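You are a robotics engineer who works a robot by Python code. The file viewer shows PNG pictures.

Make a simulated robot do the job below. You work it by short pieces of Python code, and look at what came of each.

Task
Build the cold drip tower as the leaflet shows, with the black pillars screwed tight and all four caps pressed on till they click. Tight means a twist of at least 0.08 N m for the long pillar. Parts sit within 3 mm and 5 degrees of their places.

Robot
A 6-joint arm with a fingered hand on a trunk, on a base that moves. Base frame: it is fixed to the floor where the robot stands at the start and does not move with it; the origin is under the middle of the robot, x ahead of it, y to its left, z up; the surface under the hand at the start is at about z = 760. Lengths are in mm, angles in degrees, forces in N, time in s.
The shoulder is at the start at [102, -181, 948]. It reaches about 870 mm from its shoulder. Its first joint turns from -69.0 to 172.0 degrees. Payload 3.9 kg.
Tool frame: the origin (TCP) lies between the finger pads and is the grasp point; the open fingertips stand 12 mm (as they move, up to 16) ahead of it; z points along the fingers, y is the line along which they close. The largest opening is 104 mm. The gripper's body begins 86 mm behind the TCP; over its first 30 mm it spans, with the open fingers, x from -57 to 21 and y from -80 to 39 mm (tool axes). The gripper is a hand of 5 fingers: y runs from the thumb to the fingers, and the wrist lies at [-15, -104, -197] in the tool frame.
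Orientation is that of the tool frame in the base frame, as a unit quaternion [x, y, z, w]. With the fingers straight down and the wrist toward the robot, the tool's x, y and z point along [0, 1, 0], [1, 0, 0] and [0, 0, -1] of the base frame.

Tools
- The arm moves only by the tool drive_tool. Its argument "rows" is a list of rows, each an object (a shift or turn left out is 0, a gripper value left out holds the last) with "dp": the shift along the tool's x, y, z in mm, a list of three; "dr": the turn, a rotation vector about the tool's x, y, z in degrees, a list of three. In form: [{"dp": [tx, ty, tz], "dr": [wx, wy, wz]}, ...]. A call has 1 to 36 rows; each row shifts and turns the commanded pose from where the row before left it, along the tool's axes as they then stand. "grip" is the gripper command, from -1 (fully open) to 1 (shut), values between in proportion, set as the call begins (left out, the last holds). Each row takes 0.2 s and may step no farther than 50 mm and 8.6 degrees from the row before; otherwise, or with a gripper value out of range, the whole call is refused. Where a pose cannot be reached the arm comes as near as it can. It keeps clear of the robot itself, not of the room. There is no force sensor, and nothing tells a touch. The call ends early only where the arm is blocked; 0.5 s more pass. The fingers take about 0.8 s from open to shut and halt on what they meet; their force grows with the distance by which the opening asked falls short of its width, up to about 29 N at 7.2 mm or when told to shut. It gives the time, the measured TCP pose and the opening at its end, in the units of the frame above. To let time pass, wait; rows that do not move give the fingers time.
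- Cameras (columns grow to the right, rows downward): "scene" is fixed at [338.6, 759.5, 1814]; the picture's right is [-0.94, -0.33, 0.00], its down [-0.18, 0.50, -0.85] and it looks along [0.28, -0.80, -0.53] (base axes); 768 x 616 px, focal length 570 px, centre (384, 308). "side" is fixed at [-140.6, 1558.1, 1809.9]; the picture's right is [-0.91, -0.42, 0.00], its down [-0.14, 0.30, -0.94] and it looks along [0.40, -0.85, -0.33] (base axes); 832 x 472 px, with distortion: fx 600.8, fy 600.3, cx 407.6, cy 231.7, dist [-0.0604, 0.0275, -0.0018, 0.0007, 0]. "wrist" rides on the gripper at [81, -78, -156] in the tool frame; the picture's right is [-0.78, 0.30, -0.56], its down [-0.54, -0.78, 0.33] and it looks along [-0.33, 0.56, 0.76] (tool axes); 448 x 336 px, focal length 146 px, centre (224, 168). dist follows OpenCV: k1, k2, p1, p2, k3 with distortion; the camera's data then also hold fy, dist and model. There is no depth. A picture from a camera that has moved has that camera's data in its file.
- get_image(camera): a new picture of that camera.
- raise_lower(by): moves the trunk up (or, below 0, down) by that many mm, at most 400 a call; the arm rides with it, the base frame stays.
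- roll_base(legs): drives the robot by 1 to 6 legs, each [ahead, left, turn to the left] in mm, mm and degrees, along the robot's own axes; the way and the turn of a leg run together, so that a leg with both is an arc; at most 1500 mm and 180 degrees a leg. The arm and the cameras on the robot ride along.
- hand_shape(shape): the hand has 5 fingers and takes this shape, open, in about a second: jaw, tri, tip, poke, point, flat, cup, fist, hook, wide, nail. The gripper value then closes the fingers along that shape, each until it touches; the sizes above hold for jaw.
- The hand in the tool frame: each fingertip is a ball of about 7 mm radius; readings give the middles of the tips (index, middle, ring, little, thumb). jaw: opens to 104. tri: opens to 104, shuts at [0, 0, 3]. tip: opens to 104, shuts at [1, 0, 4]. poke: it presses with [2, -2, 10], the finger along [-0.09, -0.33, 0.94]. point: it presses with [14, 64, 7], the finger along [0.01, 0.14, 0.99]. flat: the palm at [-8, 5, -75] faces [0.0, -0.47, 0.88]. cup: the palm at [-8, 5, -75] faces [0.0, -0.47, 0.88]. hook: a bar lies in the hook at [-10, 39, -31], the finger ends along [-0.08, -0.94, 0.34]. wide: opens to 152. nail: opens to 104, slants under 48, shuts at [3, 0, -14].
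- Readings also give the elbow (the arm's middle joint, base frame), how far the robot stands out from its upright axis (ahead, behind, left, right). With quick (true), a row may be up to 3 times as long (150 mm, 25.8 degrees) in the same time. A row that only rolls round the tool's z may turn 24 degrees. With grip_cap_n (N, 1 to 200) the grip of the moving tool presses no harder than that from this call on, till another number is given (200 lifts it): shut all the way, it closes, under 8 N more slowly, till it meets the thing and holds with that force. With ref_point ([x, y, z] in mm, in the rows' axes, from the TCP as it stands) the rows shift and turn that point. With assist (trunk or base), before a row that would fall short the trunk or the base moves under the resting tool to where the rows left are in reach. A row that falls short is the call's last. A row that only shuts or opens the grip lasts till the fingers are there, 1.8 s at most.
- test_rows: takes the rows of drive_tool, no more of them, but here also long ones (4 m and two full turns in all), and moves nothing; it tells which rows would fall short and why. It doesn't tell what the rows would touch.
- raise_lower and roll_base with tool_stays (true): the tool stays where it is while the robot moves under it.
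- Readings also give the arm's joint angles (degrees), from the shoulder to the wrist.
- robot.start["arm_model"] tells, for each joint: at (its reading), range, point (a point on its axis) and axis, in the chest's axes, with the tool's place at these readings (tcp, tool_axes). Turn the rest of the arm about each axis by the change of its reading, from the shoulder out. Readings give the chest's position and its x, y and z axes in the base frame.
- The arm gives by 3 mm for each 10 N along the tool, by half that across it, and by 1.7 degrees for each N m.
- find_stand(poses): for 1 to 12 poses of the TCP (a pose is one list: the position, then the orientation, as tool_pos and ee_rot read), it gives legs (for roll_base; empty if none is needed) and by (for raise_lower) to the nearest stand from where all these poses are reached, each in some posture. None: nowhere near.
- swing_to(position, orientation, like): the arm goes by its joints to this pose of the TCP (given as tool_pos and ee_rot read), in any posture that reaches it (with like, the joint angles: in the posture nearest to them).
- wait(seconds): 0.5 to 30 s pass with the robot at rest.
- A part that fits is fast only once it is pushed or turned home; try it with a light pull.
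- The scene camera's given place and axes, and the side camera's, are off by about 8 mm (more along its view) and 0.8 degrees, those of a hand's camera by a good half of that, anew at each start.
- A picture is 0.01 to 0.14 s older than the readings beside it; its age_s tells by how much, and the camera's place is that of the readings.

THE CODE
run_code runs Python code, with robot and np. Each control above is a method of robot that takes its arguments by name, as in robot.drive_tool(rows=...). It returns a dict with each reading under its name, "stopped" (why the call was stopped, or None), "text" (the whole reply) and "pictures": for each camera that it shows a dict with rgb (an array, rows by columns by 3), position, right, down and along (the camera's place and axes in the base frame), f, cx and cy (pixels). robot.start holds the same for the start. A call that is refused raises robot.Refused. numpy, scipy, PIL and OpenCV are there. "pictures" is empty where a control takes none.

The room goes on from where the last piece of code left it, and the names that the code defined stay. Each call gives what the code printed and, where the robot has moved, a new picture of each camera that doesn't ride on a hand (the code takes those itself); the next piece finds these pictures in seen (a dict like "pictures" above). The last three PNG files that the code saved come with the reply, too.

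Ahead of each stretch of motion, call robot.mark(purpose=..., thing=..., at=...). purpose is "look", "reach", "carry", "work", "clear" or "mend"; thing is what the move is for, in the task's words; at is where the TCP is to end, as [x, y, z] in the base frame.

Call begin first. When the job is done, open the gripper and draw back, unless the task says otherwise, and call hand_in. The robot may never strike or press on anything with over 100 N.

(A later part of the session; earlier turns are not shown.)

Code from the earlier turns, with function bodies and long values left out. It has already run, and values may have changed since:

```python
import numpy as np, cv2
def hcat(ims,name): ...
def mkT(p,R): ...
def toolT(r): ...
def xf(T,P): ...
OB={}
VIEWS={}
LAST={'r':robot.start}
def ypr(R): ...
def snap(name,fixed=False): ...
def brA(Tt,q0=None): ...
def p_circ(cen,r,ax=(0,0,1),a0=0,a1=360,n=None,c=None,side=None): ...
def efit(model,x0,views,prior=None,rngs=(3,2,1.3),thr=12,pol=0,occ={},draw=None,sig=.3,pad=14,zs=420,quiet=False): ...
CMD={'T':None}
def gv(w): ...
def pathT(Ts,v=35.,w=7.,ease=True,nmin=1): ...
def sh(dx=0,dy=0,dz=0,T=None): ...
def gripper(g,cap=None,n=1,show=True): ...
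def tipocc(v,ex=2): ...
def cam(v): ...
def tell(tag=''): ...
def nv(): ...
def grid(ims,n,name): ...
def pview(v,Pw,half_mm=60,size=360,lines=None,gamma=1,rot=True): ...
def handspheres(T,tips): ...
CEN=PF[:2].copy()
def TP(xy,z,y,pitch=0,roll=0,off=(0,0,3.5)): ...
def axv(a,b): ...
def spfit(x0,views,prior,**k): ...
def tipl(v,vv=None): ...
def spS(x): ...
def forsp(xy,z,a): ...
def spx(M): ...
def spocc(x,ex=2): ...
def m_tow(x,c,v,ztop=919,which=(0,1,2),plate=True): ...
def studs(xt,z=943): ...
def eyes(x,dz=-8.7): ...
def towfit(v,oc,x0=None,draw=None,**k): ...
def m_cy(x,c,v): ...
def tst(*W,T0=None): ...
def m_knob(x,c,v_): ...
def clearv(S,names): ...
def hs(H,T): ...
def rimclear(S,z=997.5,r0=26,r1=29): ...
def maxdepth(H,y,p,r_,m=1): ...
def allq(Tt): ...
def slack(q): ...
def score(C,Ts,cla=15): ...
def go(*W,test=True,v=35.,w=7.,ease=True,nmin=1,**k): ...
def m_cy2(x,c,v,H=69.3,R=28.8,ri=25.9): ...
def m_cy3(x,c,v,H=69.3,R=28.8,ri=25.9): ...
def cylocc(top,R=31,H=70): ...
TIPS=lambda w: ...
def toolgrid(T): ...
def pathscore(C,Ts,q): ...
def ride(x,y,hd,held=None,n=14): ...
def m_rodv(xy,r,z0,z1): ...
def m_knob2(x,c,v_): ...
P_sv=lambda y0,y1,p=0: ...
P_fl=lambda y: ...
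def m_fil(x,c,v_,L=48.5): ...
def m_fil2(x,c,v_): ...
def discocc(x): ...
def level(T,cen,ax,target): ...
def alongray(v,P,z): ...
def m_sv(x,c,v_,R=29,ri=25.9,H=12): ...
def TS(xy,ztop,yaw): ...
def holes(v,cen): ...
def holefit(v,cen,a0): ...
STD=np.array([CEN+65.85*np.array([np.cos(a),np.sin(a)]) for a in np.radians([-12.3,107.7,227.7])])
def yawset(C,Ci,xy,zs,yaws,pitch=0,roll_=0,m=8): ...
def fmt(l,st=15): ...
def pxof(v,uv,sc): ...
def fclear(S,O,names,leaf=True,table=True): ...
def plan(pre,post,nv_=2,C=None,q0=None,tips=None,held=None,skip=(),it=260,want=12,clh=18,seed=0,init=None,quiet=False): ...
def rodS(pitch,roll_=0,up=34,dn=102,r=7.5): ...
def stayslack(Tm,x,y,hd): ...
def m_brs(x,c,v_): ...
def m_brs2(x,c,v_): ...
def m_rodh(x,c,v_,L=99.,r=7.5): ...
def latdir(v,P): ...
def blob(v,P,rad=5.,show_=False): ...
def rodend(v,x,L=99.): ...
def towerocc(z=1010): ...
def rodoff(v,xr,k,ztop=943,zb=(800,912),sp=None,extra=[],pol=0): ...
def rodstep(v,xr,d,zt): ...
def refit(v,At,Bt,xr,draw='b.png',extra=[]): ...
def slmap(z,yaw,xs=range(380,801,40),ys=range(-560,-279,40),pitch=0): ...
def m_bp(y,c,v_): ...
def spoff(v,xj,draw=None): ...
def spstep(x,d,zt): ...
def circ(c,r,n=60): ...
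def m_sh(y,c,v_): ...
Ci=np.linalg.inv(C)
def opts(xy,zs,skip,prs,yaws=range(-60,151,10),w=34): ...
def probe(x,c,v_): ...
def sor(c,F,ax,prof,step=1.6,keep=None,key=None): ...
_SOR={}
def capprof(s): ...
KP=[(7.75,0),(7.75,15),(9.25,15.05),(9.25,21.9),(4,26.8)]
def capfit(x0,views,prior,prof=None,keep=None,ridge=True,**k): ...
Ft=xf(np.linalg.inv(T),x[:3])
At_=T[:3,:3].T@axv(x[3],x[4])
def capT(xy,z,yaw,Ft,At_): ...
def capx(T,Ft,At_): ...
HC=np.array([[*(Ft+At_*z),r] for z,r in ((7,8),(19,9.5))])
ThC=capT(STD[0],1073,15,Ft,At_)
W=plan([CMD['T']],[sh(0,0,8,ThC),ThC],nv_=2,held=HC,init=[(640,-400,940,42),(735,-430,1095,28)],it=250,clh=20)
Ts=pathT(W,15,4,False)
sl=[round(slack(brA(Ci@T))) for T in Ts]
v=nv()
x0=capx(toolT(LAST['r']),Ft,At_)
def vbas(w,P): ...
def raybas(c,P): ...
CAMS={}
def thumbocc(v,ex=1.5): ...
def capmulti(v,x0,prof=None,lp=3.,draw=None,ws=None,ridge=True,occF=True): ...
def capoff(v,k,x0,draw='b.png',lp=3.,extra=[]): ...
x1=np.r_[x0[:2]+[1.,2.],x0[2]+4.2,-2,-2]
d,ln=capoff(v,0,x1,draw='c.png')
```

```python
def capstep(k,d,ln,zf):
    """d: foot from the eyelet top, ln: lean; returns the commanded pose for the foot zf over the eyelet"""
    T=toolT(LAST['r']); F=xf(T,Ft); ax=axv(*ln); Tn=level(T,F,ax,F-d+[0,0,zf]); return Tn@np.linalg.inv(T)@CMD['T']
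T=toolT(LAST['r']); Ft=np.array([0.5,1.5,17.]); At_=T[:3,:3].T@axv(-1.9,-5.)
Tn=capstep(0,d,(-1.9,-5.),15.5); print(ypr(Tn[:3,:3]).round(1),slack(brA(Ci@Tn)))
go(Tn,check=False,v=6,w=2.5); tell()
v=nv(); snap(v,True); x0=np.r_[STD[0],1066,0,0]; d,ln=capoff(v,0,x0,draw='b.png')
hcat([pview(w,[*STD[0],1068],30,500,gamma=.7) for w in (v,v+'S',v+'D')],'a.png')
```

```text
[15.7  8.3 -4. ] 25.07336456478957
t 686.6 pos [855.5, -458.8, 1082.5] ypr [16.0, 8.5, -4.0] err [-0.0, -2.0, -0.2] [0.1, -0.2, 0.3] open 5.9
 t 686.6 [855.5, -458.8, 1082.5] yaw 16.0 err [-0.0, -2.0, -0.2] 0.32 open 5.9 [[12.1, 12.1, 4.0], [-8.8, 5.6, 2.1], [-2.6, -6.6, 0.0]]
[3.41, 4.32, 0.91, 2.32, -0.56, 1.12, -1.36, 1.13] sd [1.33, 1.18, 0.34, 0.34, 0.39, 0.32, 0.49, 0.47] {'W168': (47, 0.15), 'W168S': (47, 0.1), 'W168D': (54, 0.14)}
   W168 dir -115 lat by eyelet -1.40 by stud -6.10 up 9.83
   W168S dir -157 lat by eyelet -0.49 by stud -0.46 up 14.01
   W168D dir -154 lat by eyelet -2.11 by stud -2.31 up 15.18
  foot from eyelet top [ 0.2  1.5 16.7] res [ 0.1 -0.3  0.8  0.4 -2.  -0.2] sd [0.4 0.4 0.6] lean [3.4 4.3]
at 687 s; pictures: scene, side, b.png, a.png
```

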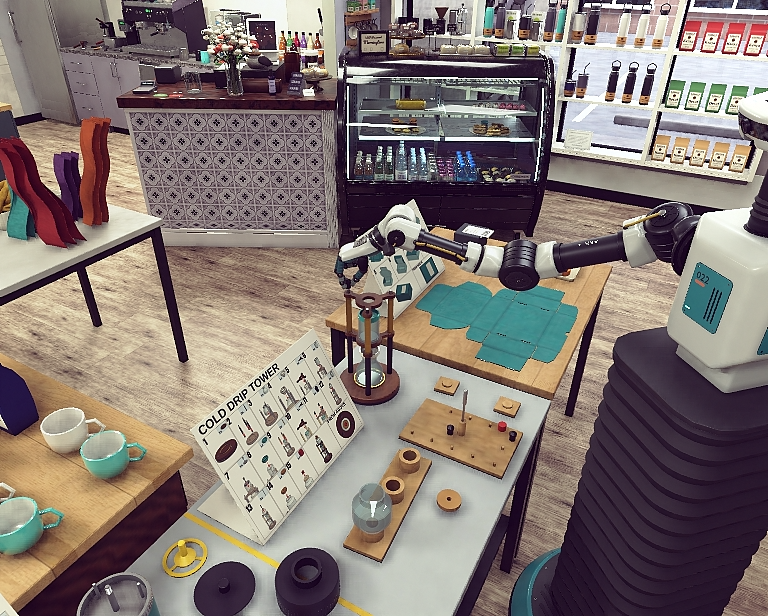

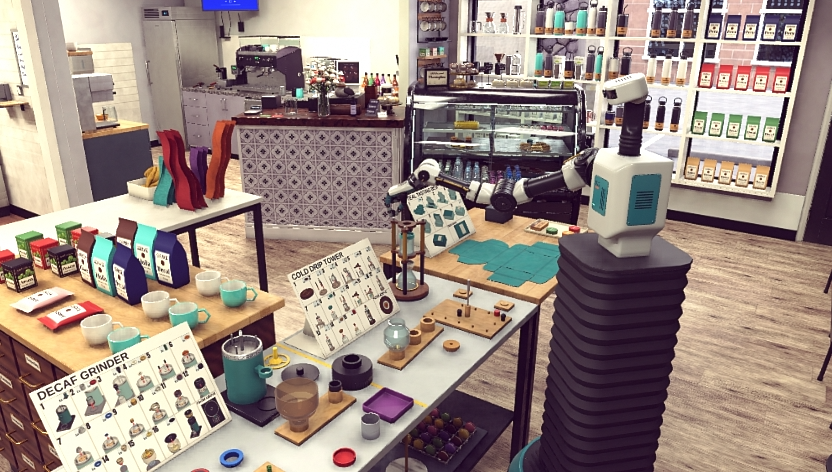

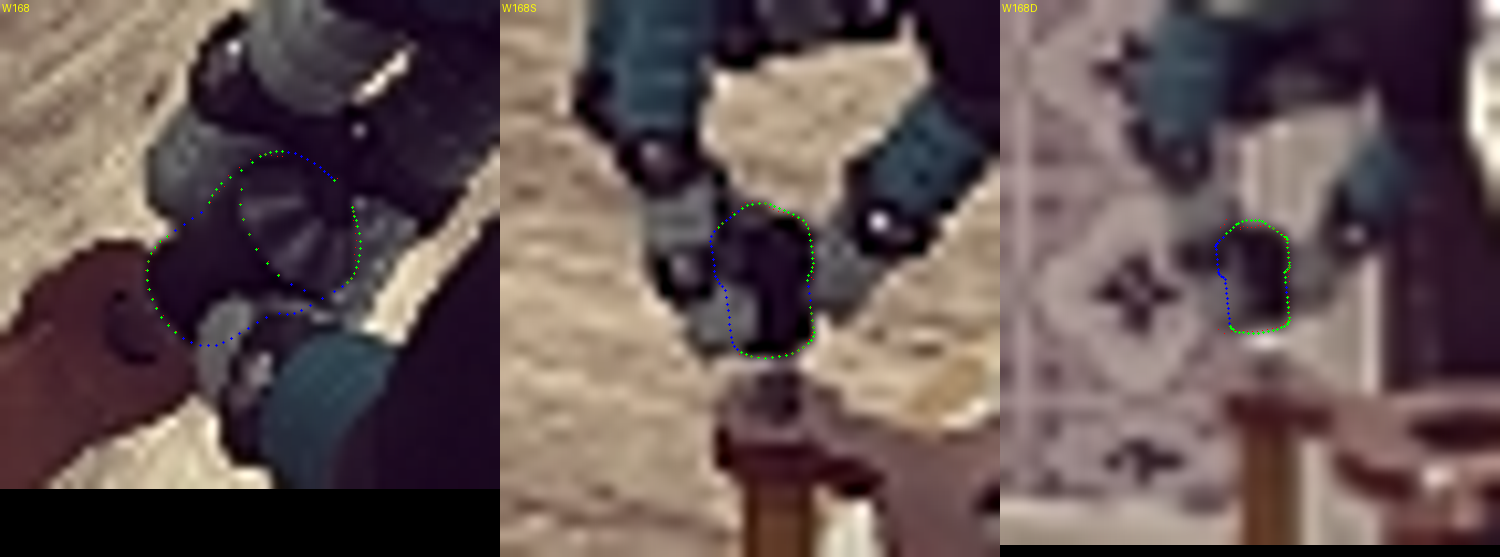

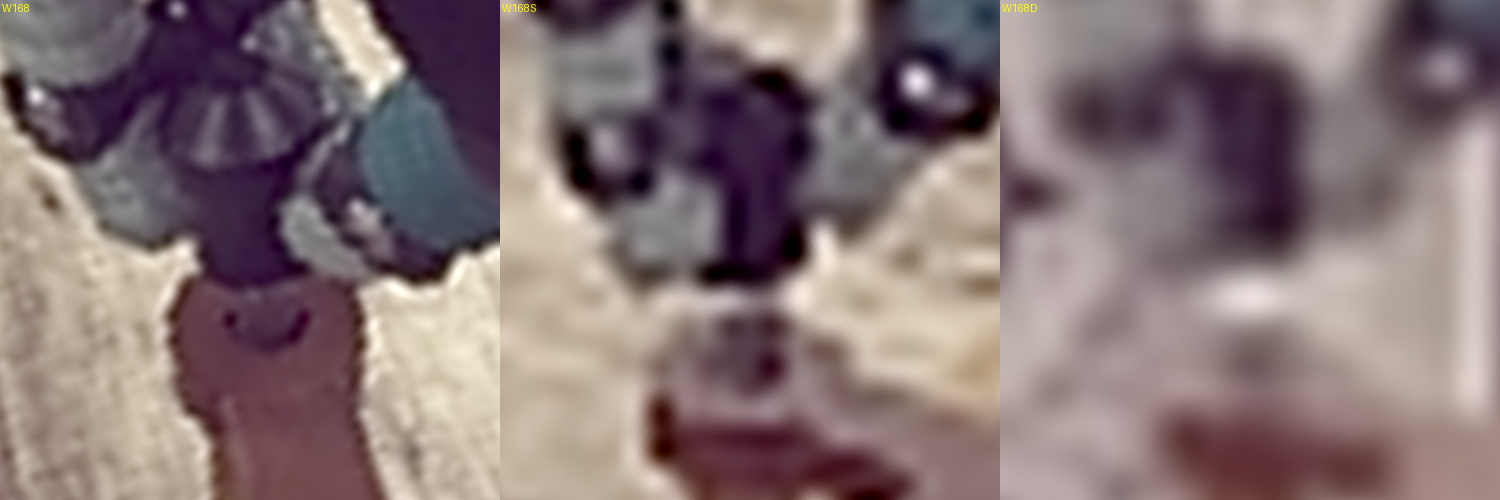

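```python
Tn=capstep(0,np.array([0.2,1.5,16.7]),(2.5,3.),15.); print(ypr(Tn[:3,:3]).round(1))
go(Tn,check=False,v=6,w=2.5,grip=1,cap=11); tell()
v=nv(); snap(v,True); x0=np.r_[STD[0],1066,0,0]; d,ln=capoff(v,0,x0,draw='b.png')
hcat([pview(w,[*STD[0],1068],30,500,gamma=.7) for w in (v,v+'S',v+'D')],'a.png')
```

```text
[15.3 11.5 -1.8]
t 687.6 pos [854.6, -460.3, 1079.7] ypr [15.5, 11.4, -1.9] err [0.0, -1.1, -1.2] [-0.1, 0.1, 0.1] open 5.1
 t 687.6 [854.6, -460.3, 1079.7] yaw 15.5 err [0.0, -1.1, -1.2] 0.11 open 5.1 [[9.4, 12.6, 5.3], [-9.3, 3.9, 2.2], [-1.9, -6.8, 0.6]]
[1.47, -0.03, 1.53, 0.58, -0.66, 0.37, 0.89, -0.5] sd [1.54, 1.57, 0.45, 0.45, 0.46, 0.37, 0.57, 0.65] {'W169': (45, 0.26), 'W169S': (48, 0.15), 'W169D': (49, 0.29)}
   W169 dir -111 lat by eyelet 0.23 by stud 9.59 up 8.39
   W169S dir -157 lat by eyelet -0.57 by stud -0.62 up 13.22
   W169D dir -154 lat by eyelet 0.16 by stud -0.06 up 13.58
  foot from eyelet top [ 0.3 -0.3 13.9] res [ 0.3 -1.8 -1.2  1.7  0.3  0.2] sd [0.4 0.3 0.6] lean [ 1.5 -0. ]
at 688 s; pictures: scene, side, b.png, a.png
```

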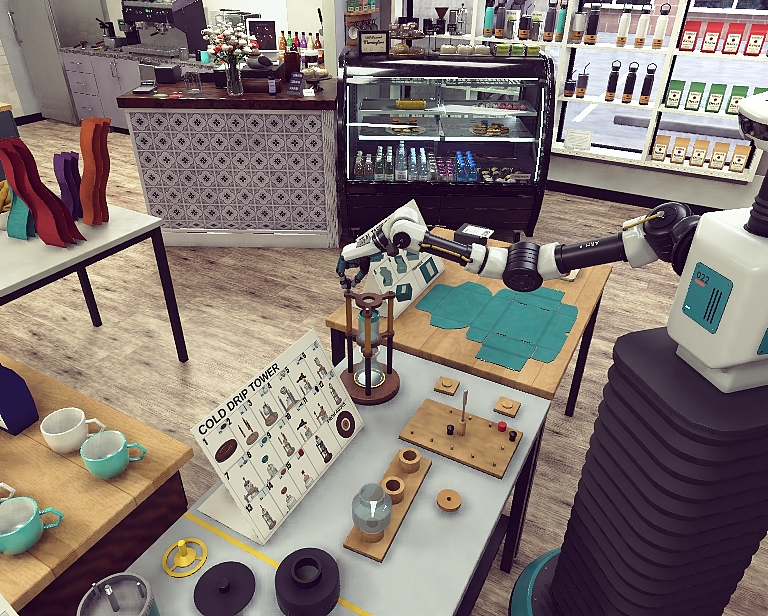

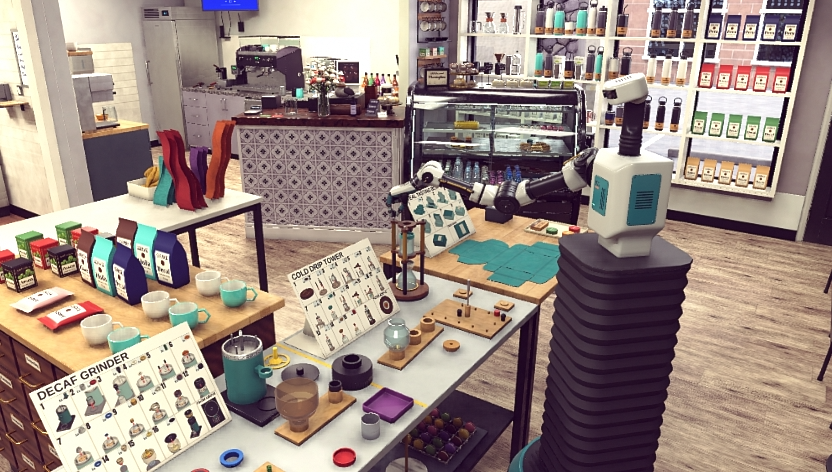

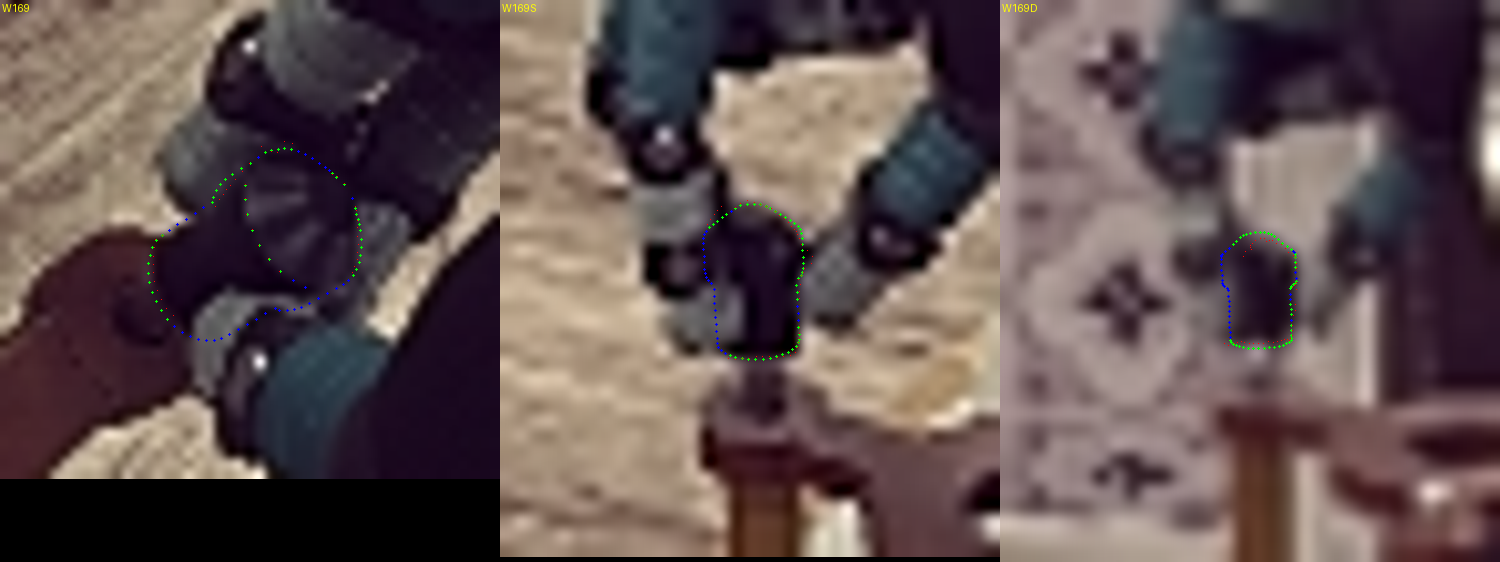

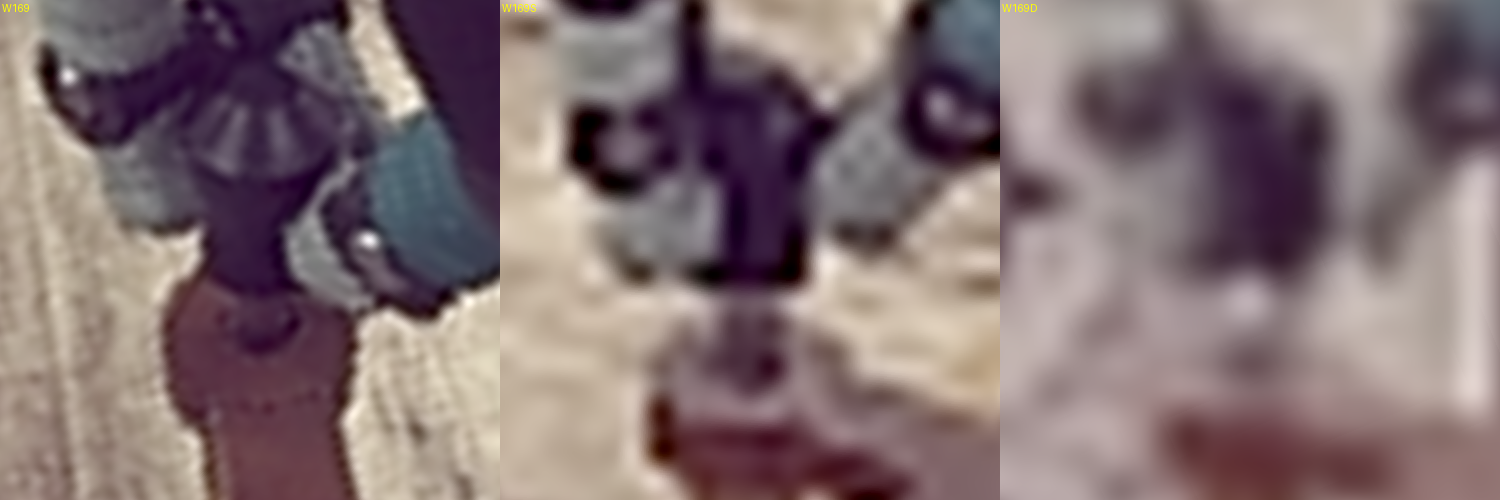

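```python
go(sh(-.3,0,-1.5),sh(-.3,0,-11.5),check=False,v=4); tell()
v=nv(); snap(v,True); x0=np.r_[STD[0],1054,0,0]; d,ln=capoff(v,0,x0,draw='b.png')
hcat([pview(w,[*STD[0],1060],30,500,gamma=.7) for w in (v,v+'S',v+'D')],'a.png')
```

```text
t 688.9 pos [854.8, -460.2, 1067.5] ypr [15.5, 11.6, -1.7] err [0.5, -1.0, -1.9] [0.0, -0.1, 0.2] open 6.1
 t 688.9 [854.8, -460.2, 1067.5] yaw 15.5 err [0.5, -1.0, -1.9] 0.21 open 6.1 [[9.4, 12.6, 5.3], [-8.3, 6.0, 2.1], [-2.3, -7.4, 0.7]]
[-1.85, 0.65, -1.07, 2.84, -0.68, 1.48, 0.08, 1.67] sd [1.77, 2.77, 0.94, 0.54, 0.5, 0.55, 0.6, 0.55] {'W170': (40, 0.37), 'W170S': (52, 0.12), 'W170D': (52, 0.1)}
   W170 dir -110 lat by eyelet -2.92 by stud -15.39 up 4.15
   W170S dir -157 lat by eyelet -0.55 by stud -0.47 up 3.86
   W170D dir -154 lat by eyelet -0.31 by stud -0.81 up 3.86
  foot from eyelet top [-0.5  3.2  7. ] res [-0.3  1.7  0.8 -1.   0.6 -1.5] sd [0.4 0.3 0.6] lean [-1.8  0.6]
at 689 s; pictures: scene, side, b.png, a.png
```

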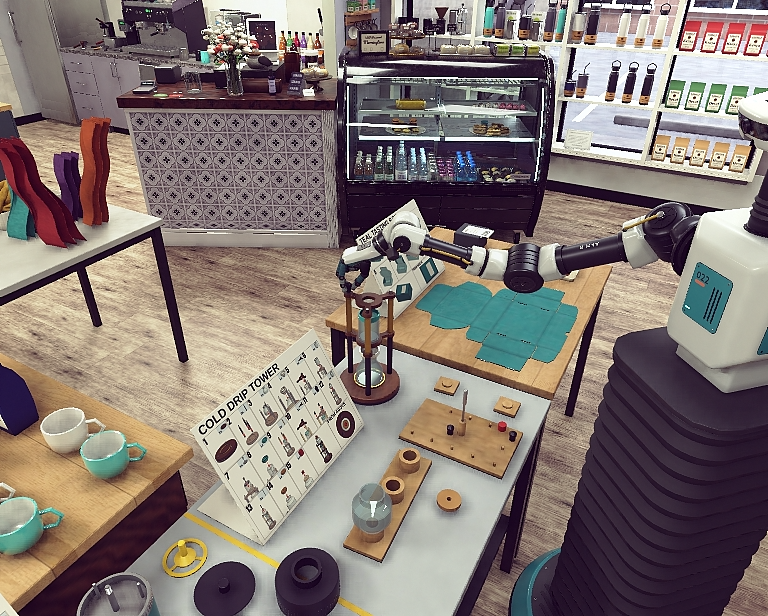

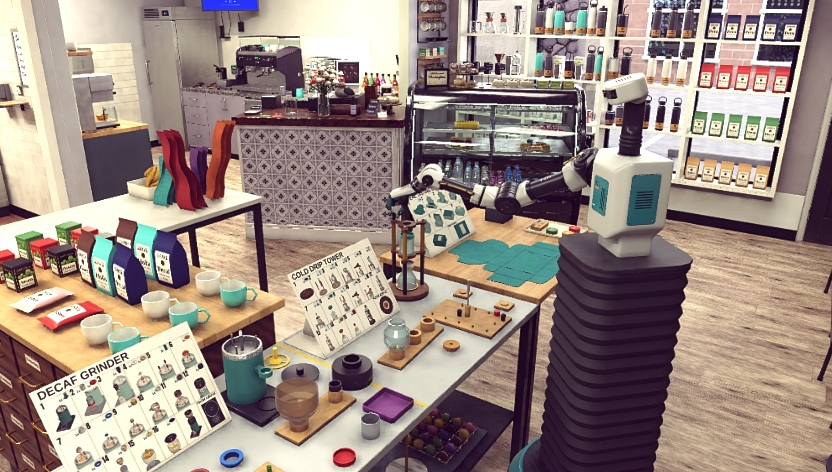

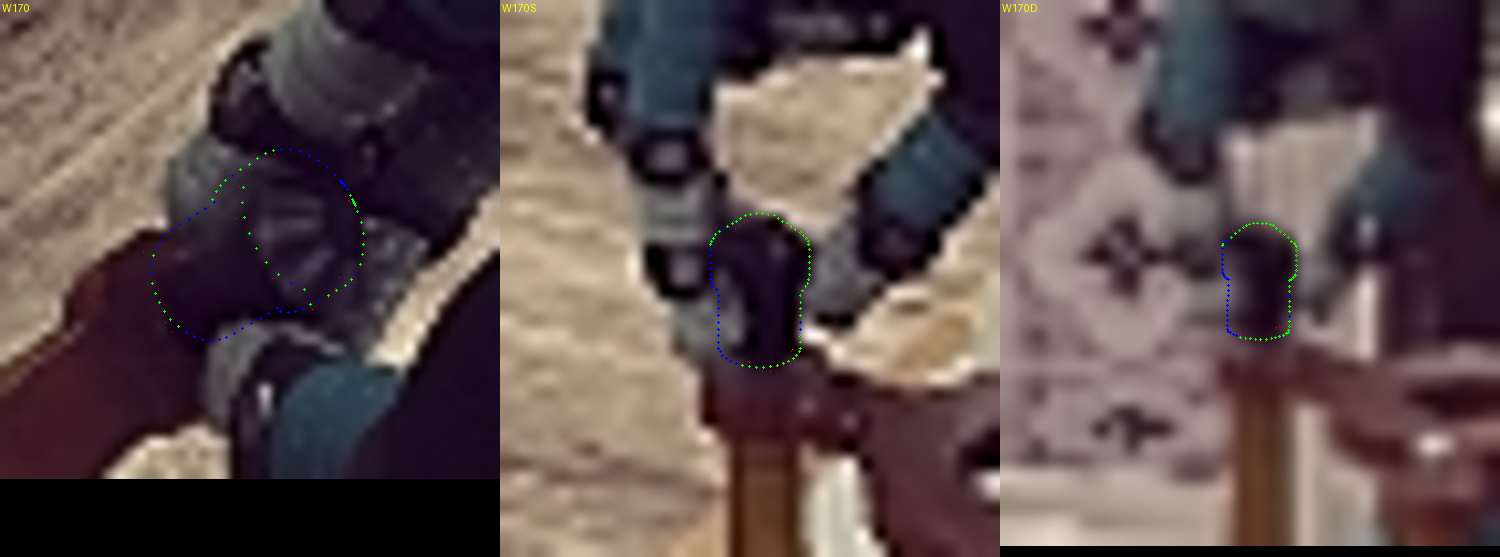

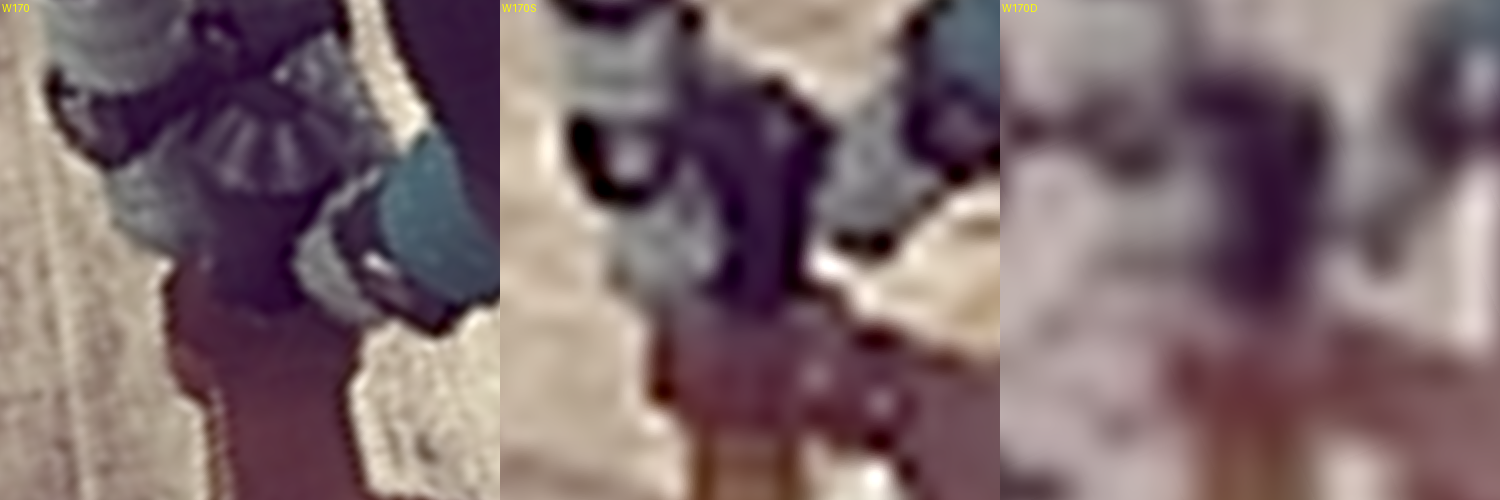

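```python
def capz(v,k,z0,quiet=False,extra=[]):
    """foot height over the eyelet's top, from the fixed cameras (cap taken as centred and upright)"""
    out=[]
    for w in (v+'S',v+'D'):
        oc=np.vstack([tipocc(v)]+extra); capo=np.array([[*STD[k],1050.4+z0+z,11] for z in (2,10,20)])
        xs=spfit([*CEN,1050.4,-12.35,0,0],[w],[3,3,1,.1,.4,.4],occ={w:np.vstack([oc,capo])},quiet=True); E=eyes(xs,0)[k]; _SOR.clear()
        def m(y,c,w_):
            u,t=raybas(c,E); return [sor(c,E+u*y[0]+[0,0,y[1]],[0,0,1.],KP,step=1.3,key=w_)]
        y=efit(m,[0,z0],[w],prior=[1,3],thr=6,rngs=(2,1.5,1.2),occ={w:oc},quiet=True); out.append((y[1],y[1]+E[2]))
    if not quiet: print('  cap foot over eyelet (scene, side)',[round(o[0],1) for o in out],'z',[round(o[1],1) for o in out])
    return out
capz(v,0,4)
robot.mark(purpose='work',thing='black cap',at=[854.8,-460.2,1063.5])
ims=[pview(v+'S',[*STD[0],1060],30,500,gamma=.7),pview(v,[*STD[0],1060],30,500,gamma=.7)]
go(sh(0,0,-5),check=False,v=3); tell()
v=nv(); snap(v,True); capz(v,0,1.5); ims+=[pview(v+'S',[*STD[0],1060],30,500,gamma=.7),pview(v,[*STD[0],1060],30,500,gamma=.7)]
grid(ims,2,'a.png')
```

```text
cap foot over eyelet (scene, side) [np.float64(4.1), np.float64(4.0)] z [np.float64(1055.2), np.float64(1055.5)]
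t 689.8 pos [854.4, -461.2, 1066.5] ypr [15.6, 11.5, -1.9] err [0.1, -2.0, 2.1] [-0.1, -0.1, 0.2] open 6.9
 t 689.8 [854.4, -461.2, 1066.5] yaw 15.6 err [0.1, -2.0, 2.1] 0.20 open 6.9 [[10.6, 10.4, 4.0], [-9.1, 6.9, 1.6], [-4.7, -3.9, 0.3]]
  cap foot over eyelet (scene, side) [np.float64(2.7), np.float64(2.2)] z [np.float64(1053.9), np.float64(1053.3)]
at 690 s; pictures: scene, side, a.png
```

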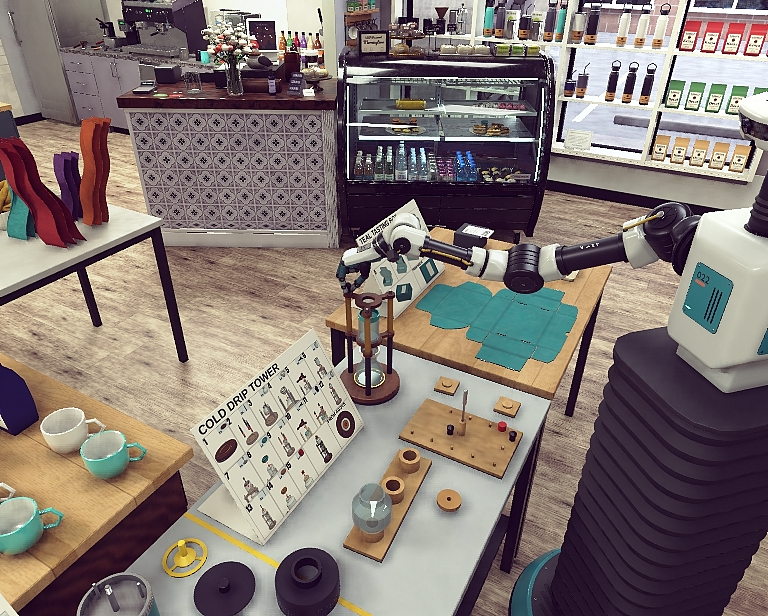

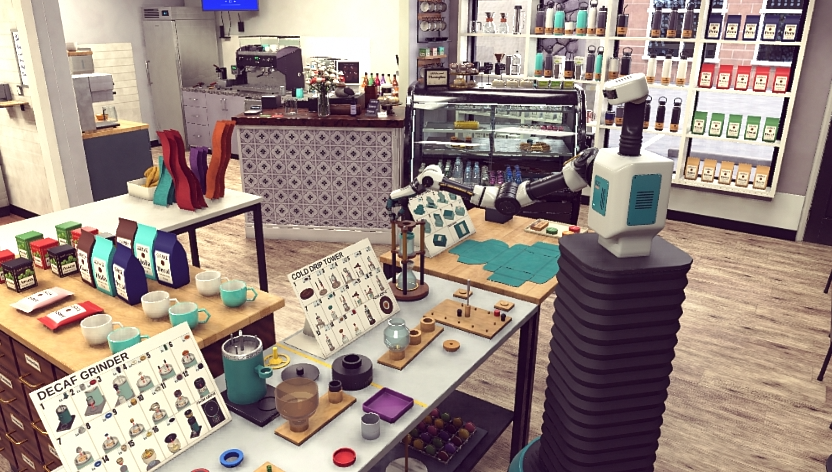

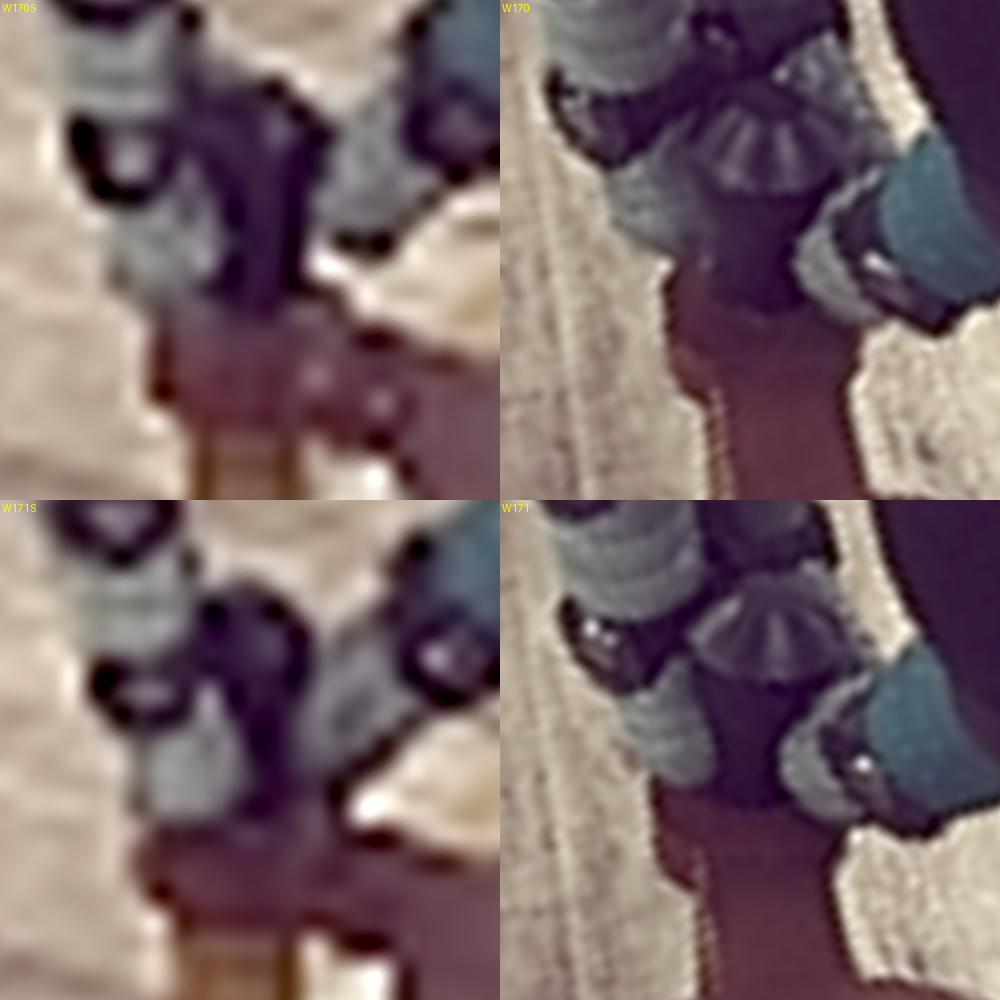

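```python
robot.mark(purpose='reach',thing='black cap',at=[856.5,-457.5,1080.5])
gripper(gv(30),show=False); tell('open')
Tr=TP(STD[0],1053.2+20.3,15,8,0,off=(0,-1,7.7)); Tr=sh(-1.,-.5,0,Tr); print(Tr[:3,3].round(1),slack(brA(Ci@Tr)))
go(Tr,check=False,v=10,w=3); tell()
v=nv(); snap(v,True); capz(v,0,2.5)
ln,F=capmulti(v,np.r_[STD[0],1053.2,0,0],draw='b.png',lp=2); T=toolT(LAST['r']); 
Fw=alongray if False else None
c=CAMS[v]; r_=F[v]-np.array(c['position']); Fz=np.array(c['position'])+r_*(1053.2-c['position'][2])/r_[2]; print('head in tool',xf(np.linalg.inv(T),Fz+[0,0,20.3]).round(1))
xs=spfit([*CEN,1050.4,-12.35,0,0],[v],[3,3,1,.5,.2,.2],occ={v:np.vstack([tipocc(v),[[*STD[0],1053+z,11] for z in (2,10,20)]])}); E=eyes(xs,0)[0]; print('by eyelet',xf(np.linalg.inv(T),E+[0,0,23]).round(1))
hcat([pview(w,[*STD[0],1068],30,500,gamma=.7) for w in (v,v+'S',v+'D')],'a.png')
```

```text
open t 691.3 [854.8, -460.9, 1066.0] yaw 15.5 err [0.5, -1.7, 1.6] 0.21 open 33.3 [[8.1, 22.4, 4.0], [-8.9, 24.1, 4.0], [0.6, -22.2, 2.9]]
[ 858.8 -456.6 1081.3] 20.211861986639683
t 692.5 pos [859.4, -459.4, 1081.2] ypr [15.1, 7.8, 0.2] err [0.6, -2.8, -0.1] [0.1, 0.2, 0.2] open 32.7
 t 692.5 [859.4, -459.4, 1081.2] yaw 15.1 err [0.6, -2.8, -0.1] 0.17 open 32.7 [[8.1, 22.4, 4.0], [-10.1, 22.4, 3.4], [0.8, -23.2, 3.0]]
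  cap foot over eyelet (scene, side) [np.float64(1.7), np.float64(1.2)] z [np.float64(1052.4), np.float64(1052.4)]
[0.67, 0.88, 1.39, 1.24, 0.61, -0.24, 1.56, -0.51] sd [1.13, 1.34, 0.41, 0.3, 0.33, 0.34, 0.39, 0.48] {'W172': (66, 0.11), 'W172S': (76, 0.15), 'W172D': (80, 0.2)}
head in tool [1.  0.6 7.9]
[796.35, -442.96, 1052.36, -12.51, -0.01, 0.16] sd [0.08, 0.11, 0.25, 0.09, 0.24, 0.35] {'W172': (141, 0.18)}
by eyelet [1.8 0.9 6. ]
at 693 s; pictures: scene, side, b.png, a.png
```

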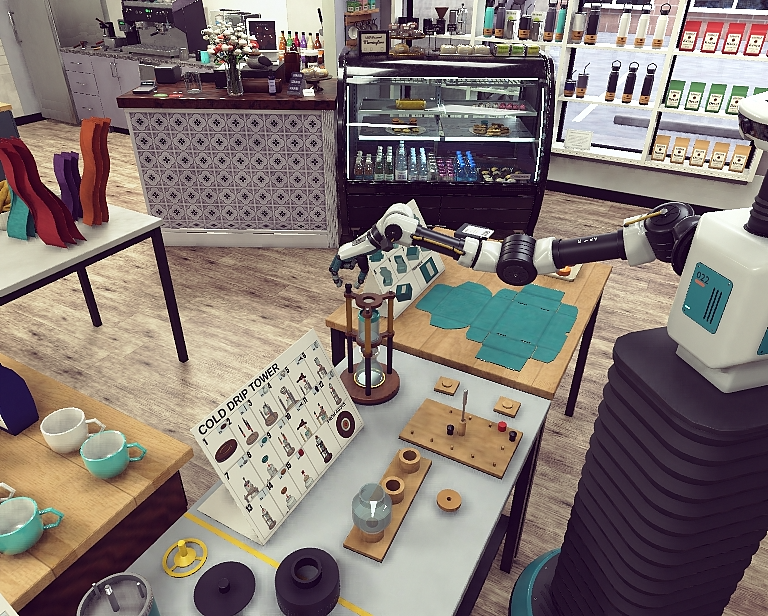

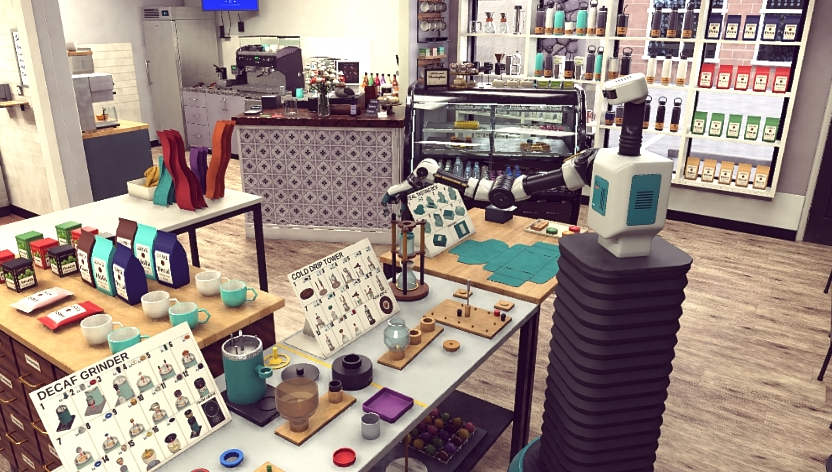

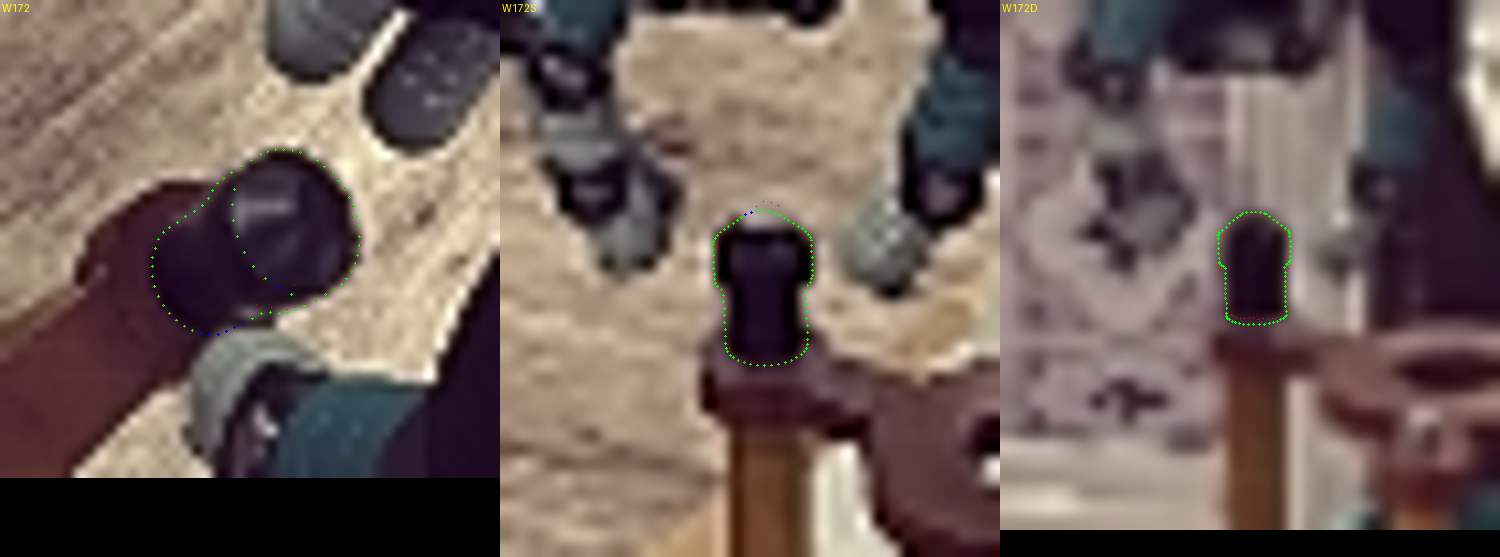

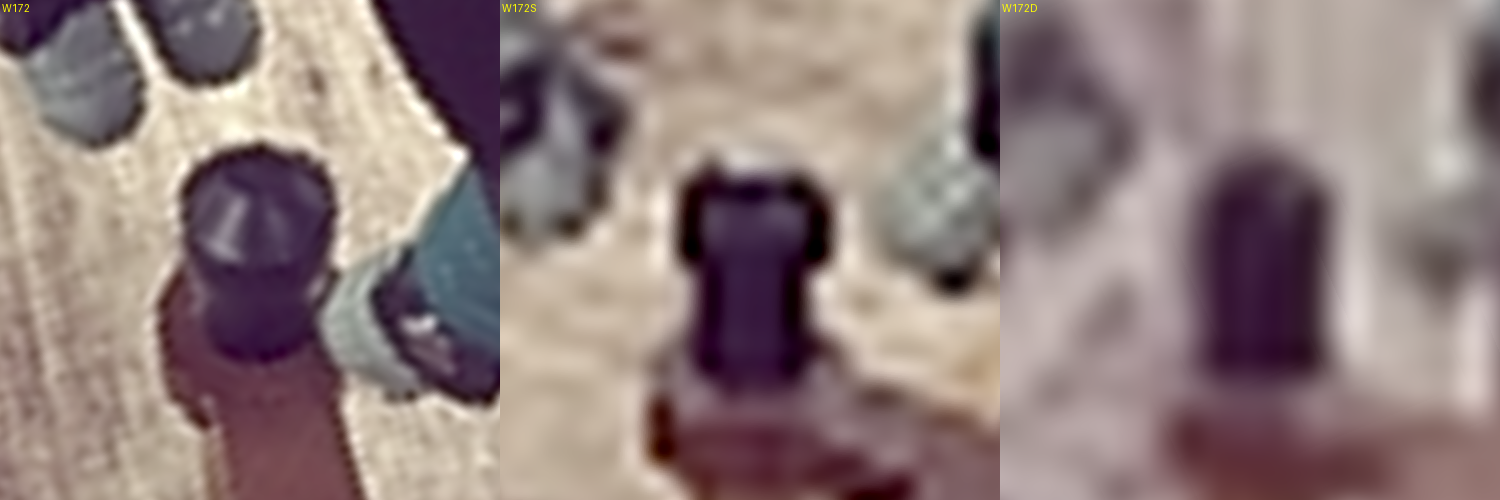

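```python
u,t=raybas(CAMS[v],E); print('wrist: foot over eyelet %.1f'%((F[v]-E)@t/t[2]),'lateral %.1f'%((F[v]-E)@u))
REF_C=v
T1=sh(0,0,11.5,CMD['T'])@mkT(np.array([1.6,-1.,0]),np.eye(3)); print(slack(brA(Ci@T1)))
go(T1,check=False,v=12); gripper(1,200,show=False); tell()
v=nv(); snap(v,True)
hcat([pview(w,[*STD[0],1076],30,500,gamma=.7) for w in (v,v+'S',v+'D')],'a.png')
xs=spfit([*CEN,1050.4,-12.35,0,0],[v],[3,3,1,.5,.2,.2],occ={v:np.vstack([tipocc(v),[[*STD[0],1053+z,11] for z in (2,10,20)]])}); E=eyes(xs,0)[0]; print('cap top in tool',xf(np.linalg.inv(toolT(LAST['r'])),E+[0,0,28.5]).round(1))
```

```text
wrist: foot over eyelet 1.4 lateral 0.7
22.33692584168712
t 693.2 pos [859.4, -457.7, 1092.9] ypr [15.1, 7.9, 0.1] err [2.0, -2.4, 0.3] [0.1, 0.2, 0.1] open 32.7
 t 695.4 [859.6, -457.6, 1092.8] yaw 15.2 err [2.2, -2.3, 0.2] 0.15 open 0.0 [[9.2, 4.0, 3.7], [-8.7, 3.4, 4.2], [-0.9, -7.8, 3.0]]
[795.15, -442.47, 1051.22, -12.42, -0.03, 0.09] sd [0.09, 0.11, 0.28, 0.09, 0.25, 0.31] {'W173': (141, 0.2)}
cap top in tool [ 1.  -1.7 12.9]
at 695 s; pictures: scene, side, a.png
```

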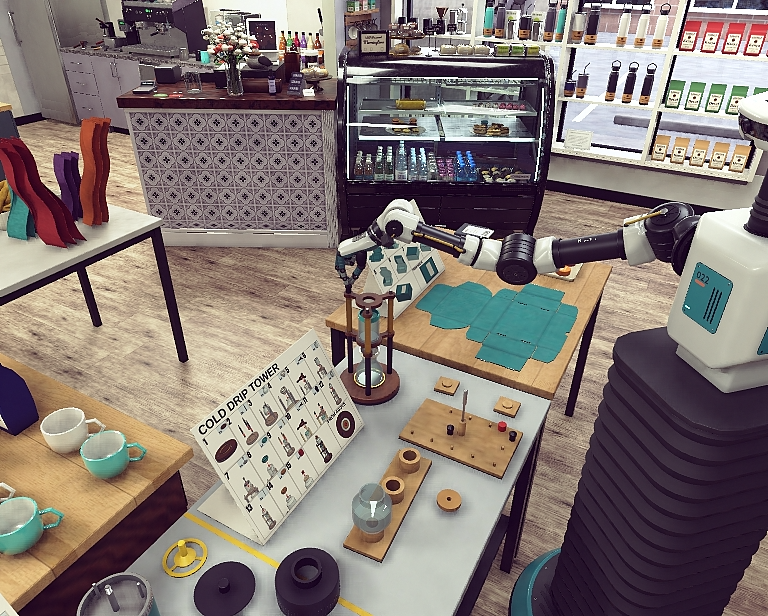

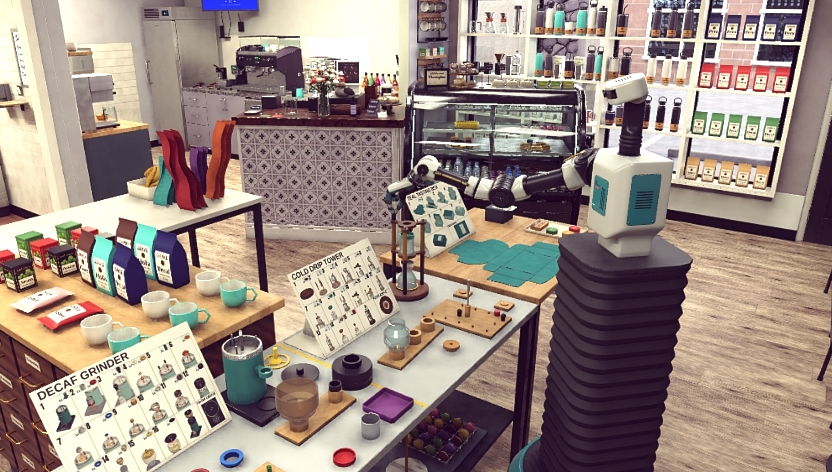

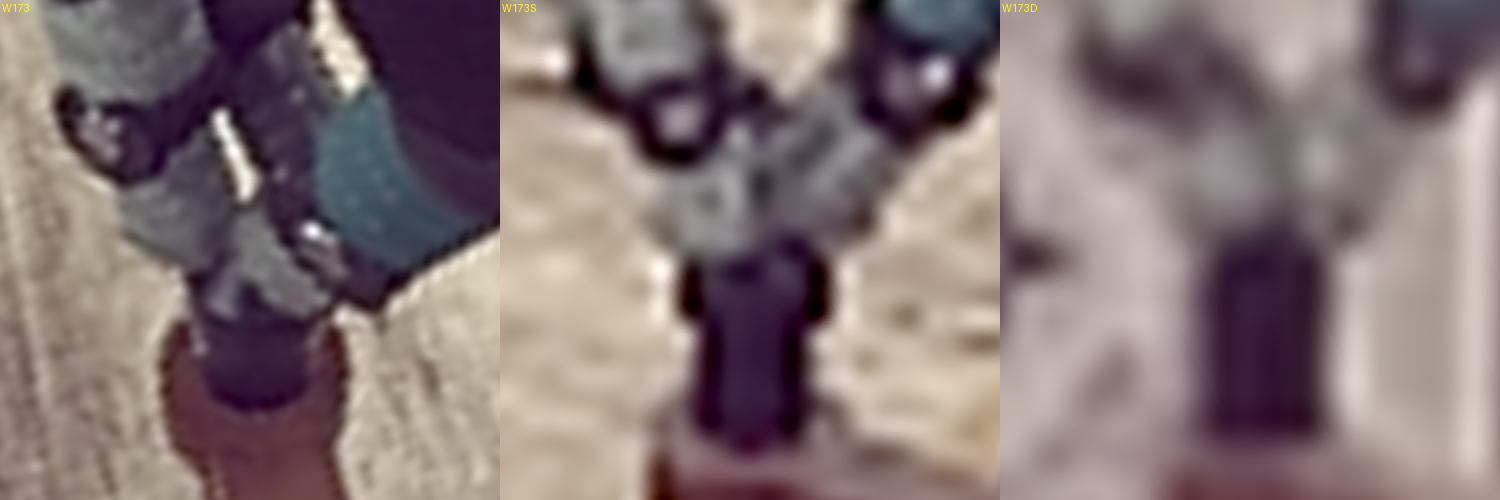

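```python
robot.mark(purpose='work',thing='black cap',at=[858.5,-457.0,1087.5])
def capw(v,k,z0):
    """foot over the eyelet in the hand picture"""
    oc=np.vstack([tipocc(v),[[*STD[k],1050.4+z0+z,11] for z in (2,10,20)]])
    xs=spfit([*CEN,1050.8,-12.4,0,0],[v],[3,3,1,.5,.2,.2],occ={v:oc},quiet=True); E=eyes(xs,0)[k]; _SOR.clear()
    def m(y,c,w_):
        u,t=raybas(c,E); return [sor(c,E+u*y[0]+[0,0,y[1]],[0,0,1.],KP,step=1.,key=w_)]
    y=efit(m,[0,z0],[v],prior=[1,3],thr=4,rngs=(2,1.5,1.2),occ={v:tipocc(v)},quiet=True); print('  wrist: foot over eyelet %.1f lateral %.1f'%(y[1],y[0]),'eyelet in tool',xf(np.linalg.inv(VIEWS[v][1]['T']),E).round(1)); return y
capw(v,0,1.5); capz(v,0,1.5); v0=v
T1=CMD['T']@mkT(np.array([.5,-1.,0]),np.eye(3)); go(sh(0,0,-2,T1),sh(0,0,-10.5,T1),check=False,v=3); tell()
v=nv(); snap(v,True); capw(v,0,.7); capz(v,0,.7)
grid([pview(w+s,[*STD[0],1070],30,500,gamma=.7) for w in (v0,v) for s in ('','S','D')],3,'a.png')
```

```text
wrist: foot over eyelet 1.5 lateral 0.7 eyelet in tool [ 1.  -5.6 41.1]
  cap foot over eyelet (scene, side) [np.float64(1.8), np.float64(2.2)] z [np.float64(1052.3), np.float64(1053.5)]
t 696.8 pos [857.1, -456.8, 1088.8] ypr [15.1, 8.3, 0.1] err [0.8, -1.7, 6.8] [0.2, -0.2, 0.1] open 0.0
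 t 696.8 [857.1, -456.8, 1088.8] yaw 15.1 err [0.8, -1.7, 6.8] 0.08 open 0.0 [[8.9, 2.6, 4.6], [-9.3, 0.5, 2.3], [1.0, -5.2, 1.9]]
  wrist: foot over eyelet 1.6 lateral -0.0 eyelet in tool [-0.6 -0.7 37.9]
  cap foot over eyelet (scene, side) [np.float64(1.5), np.float64(3.0)] z [np.float64(1052.2), np.float64(1054.1)]
at 697 s; pictures: scene, side, a.png
```

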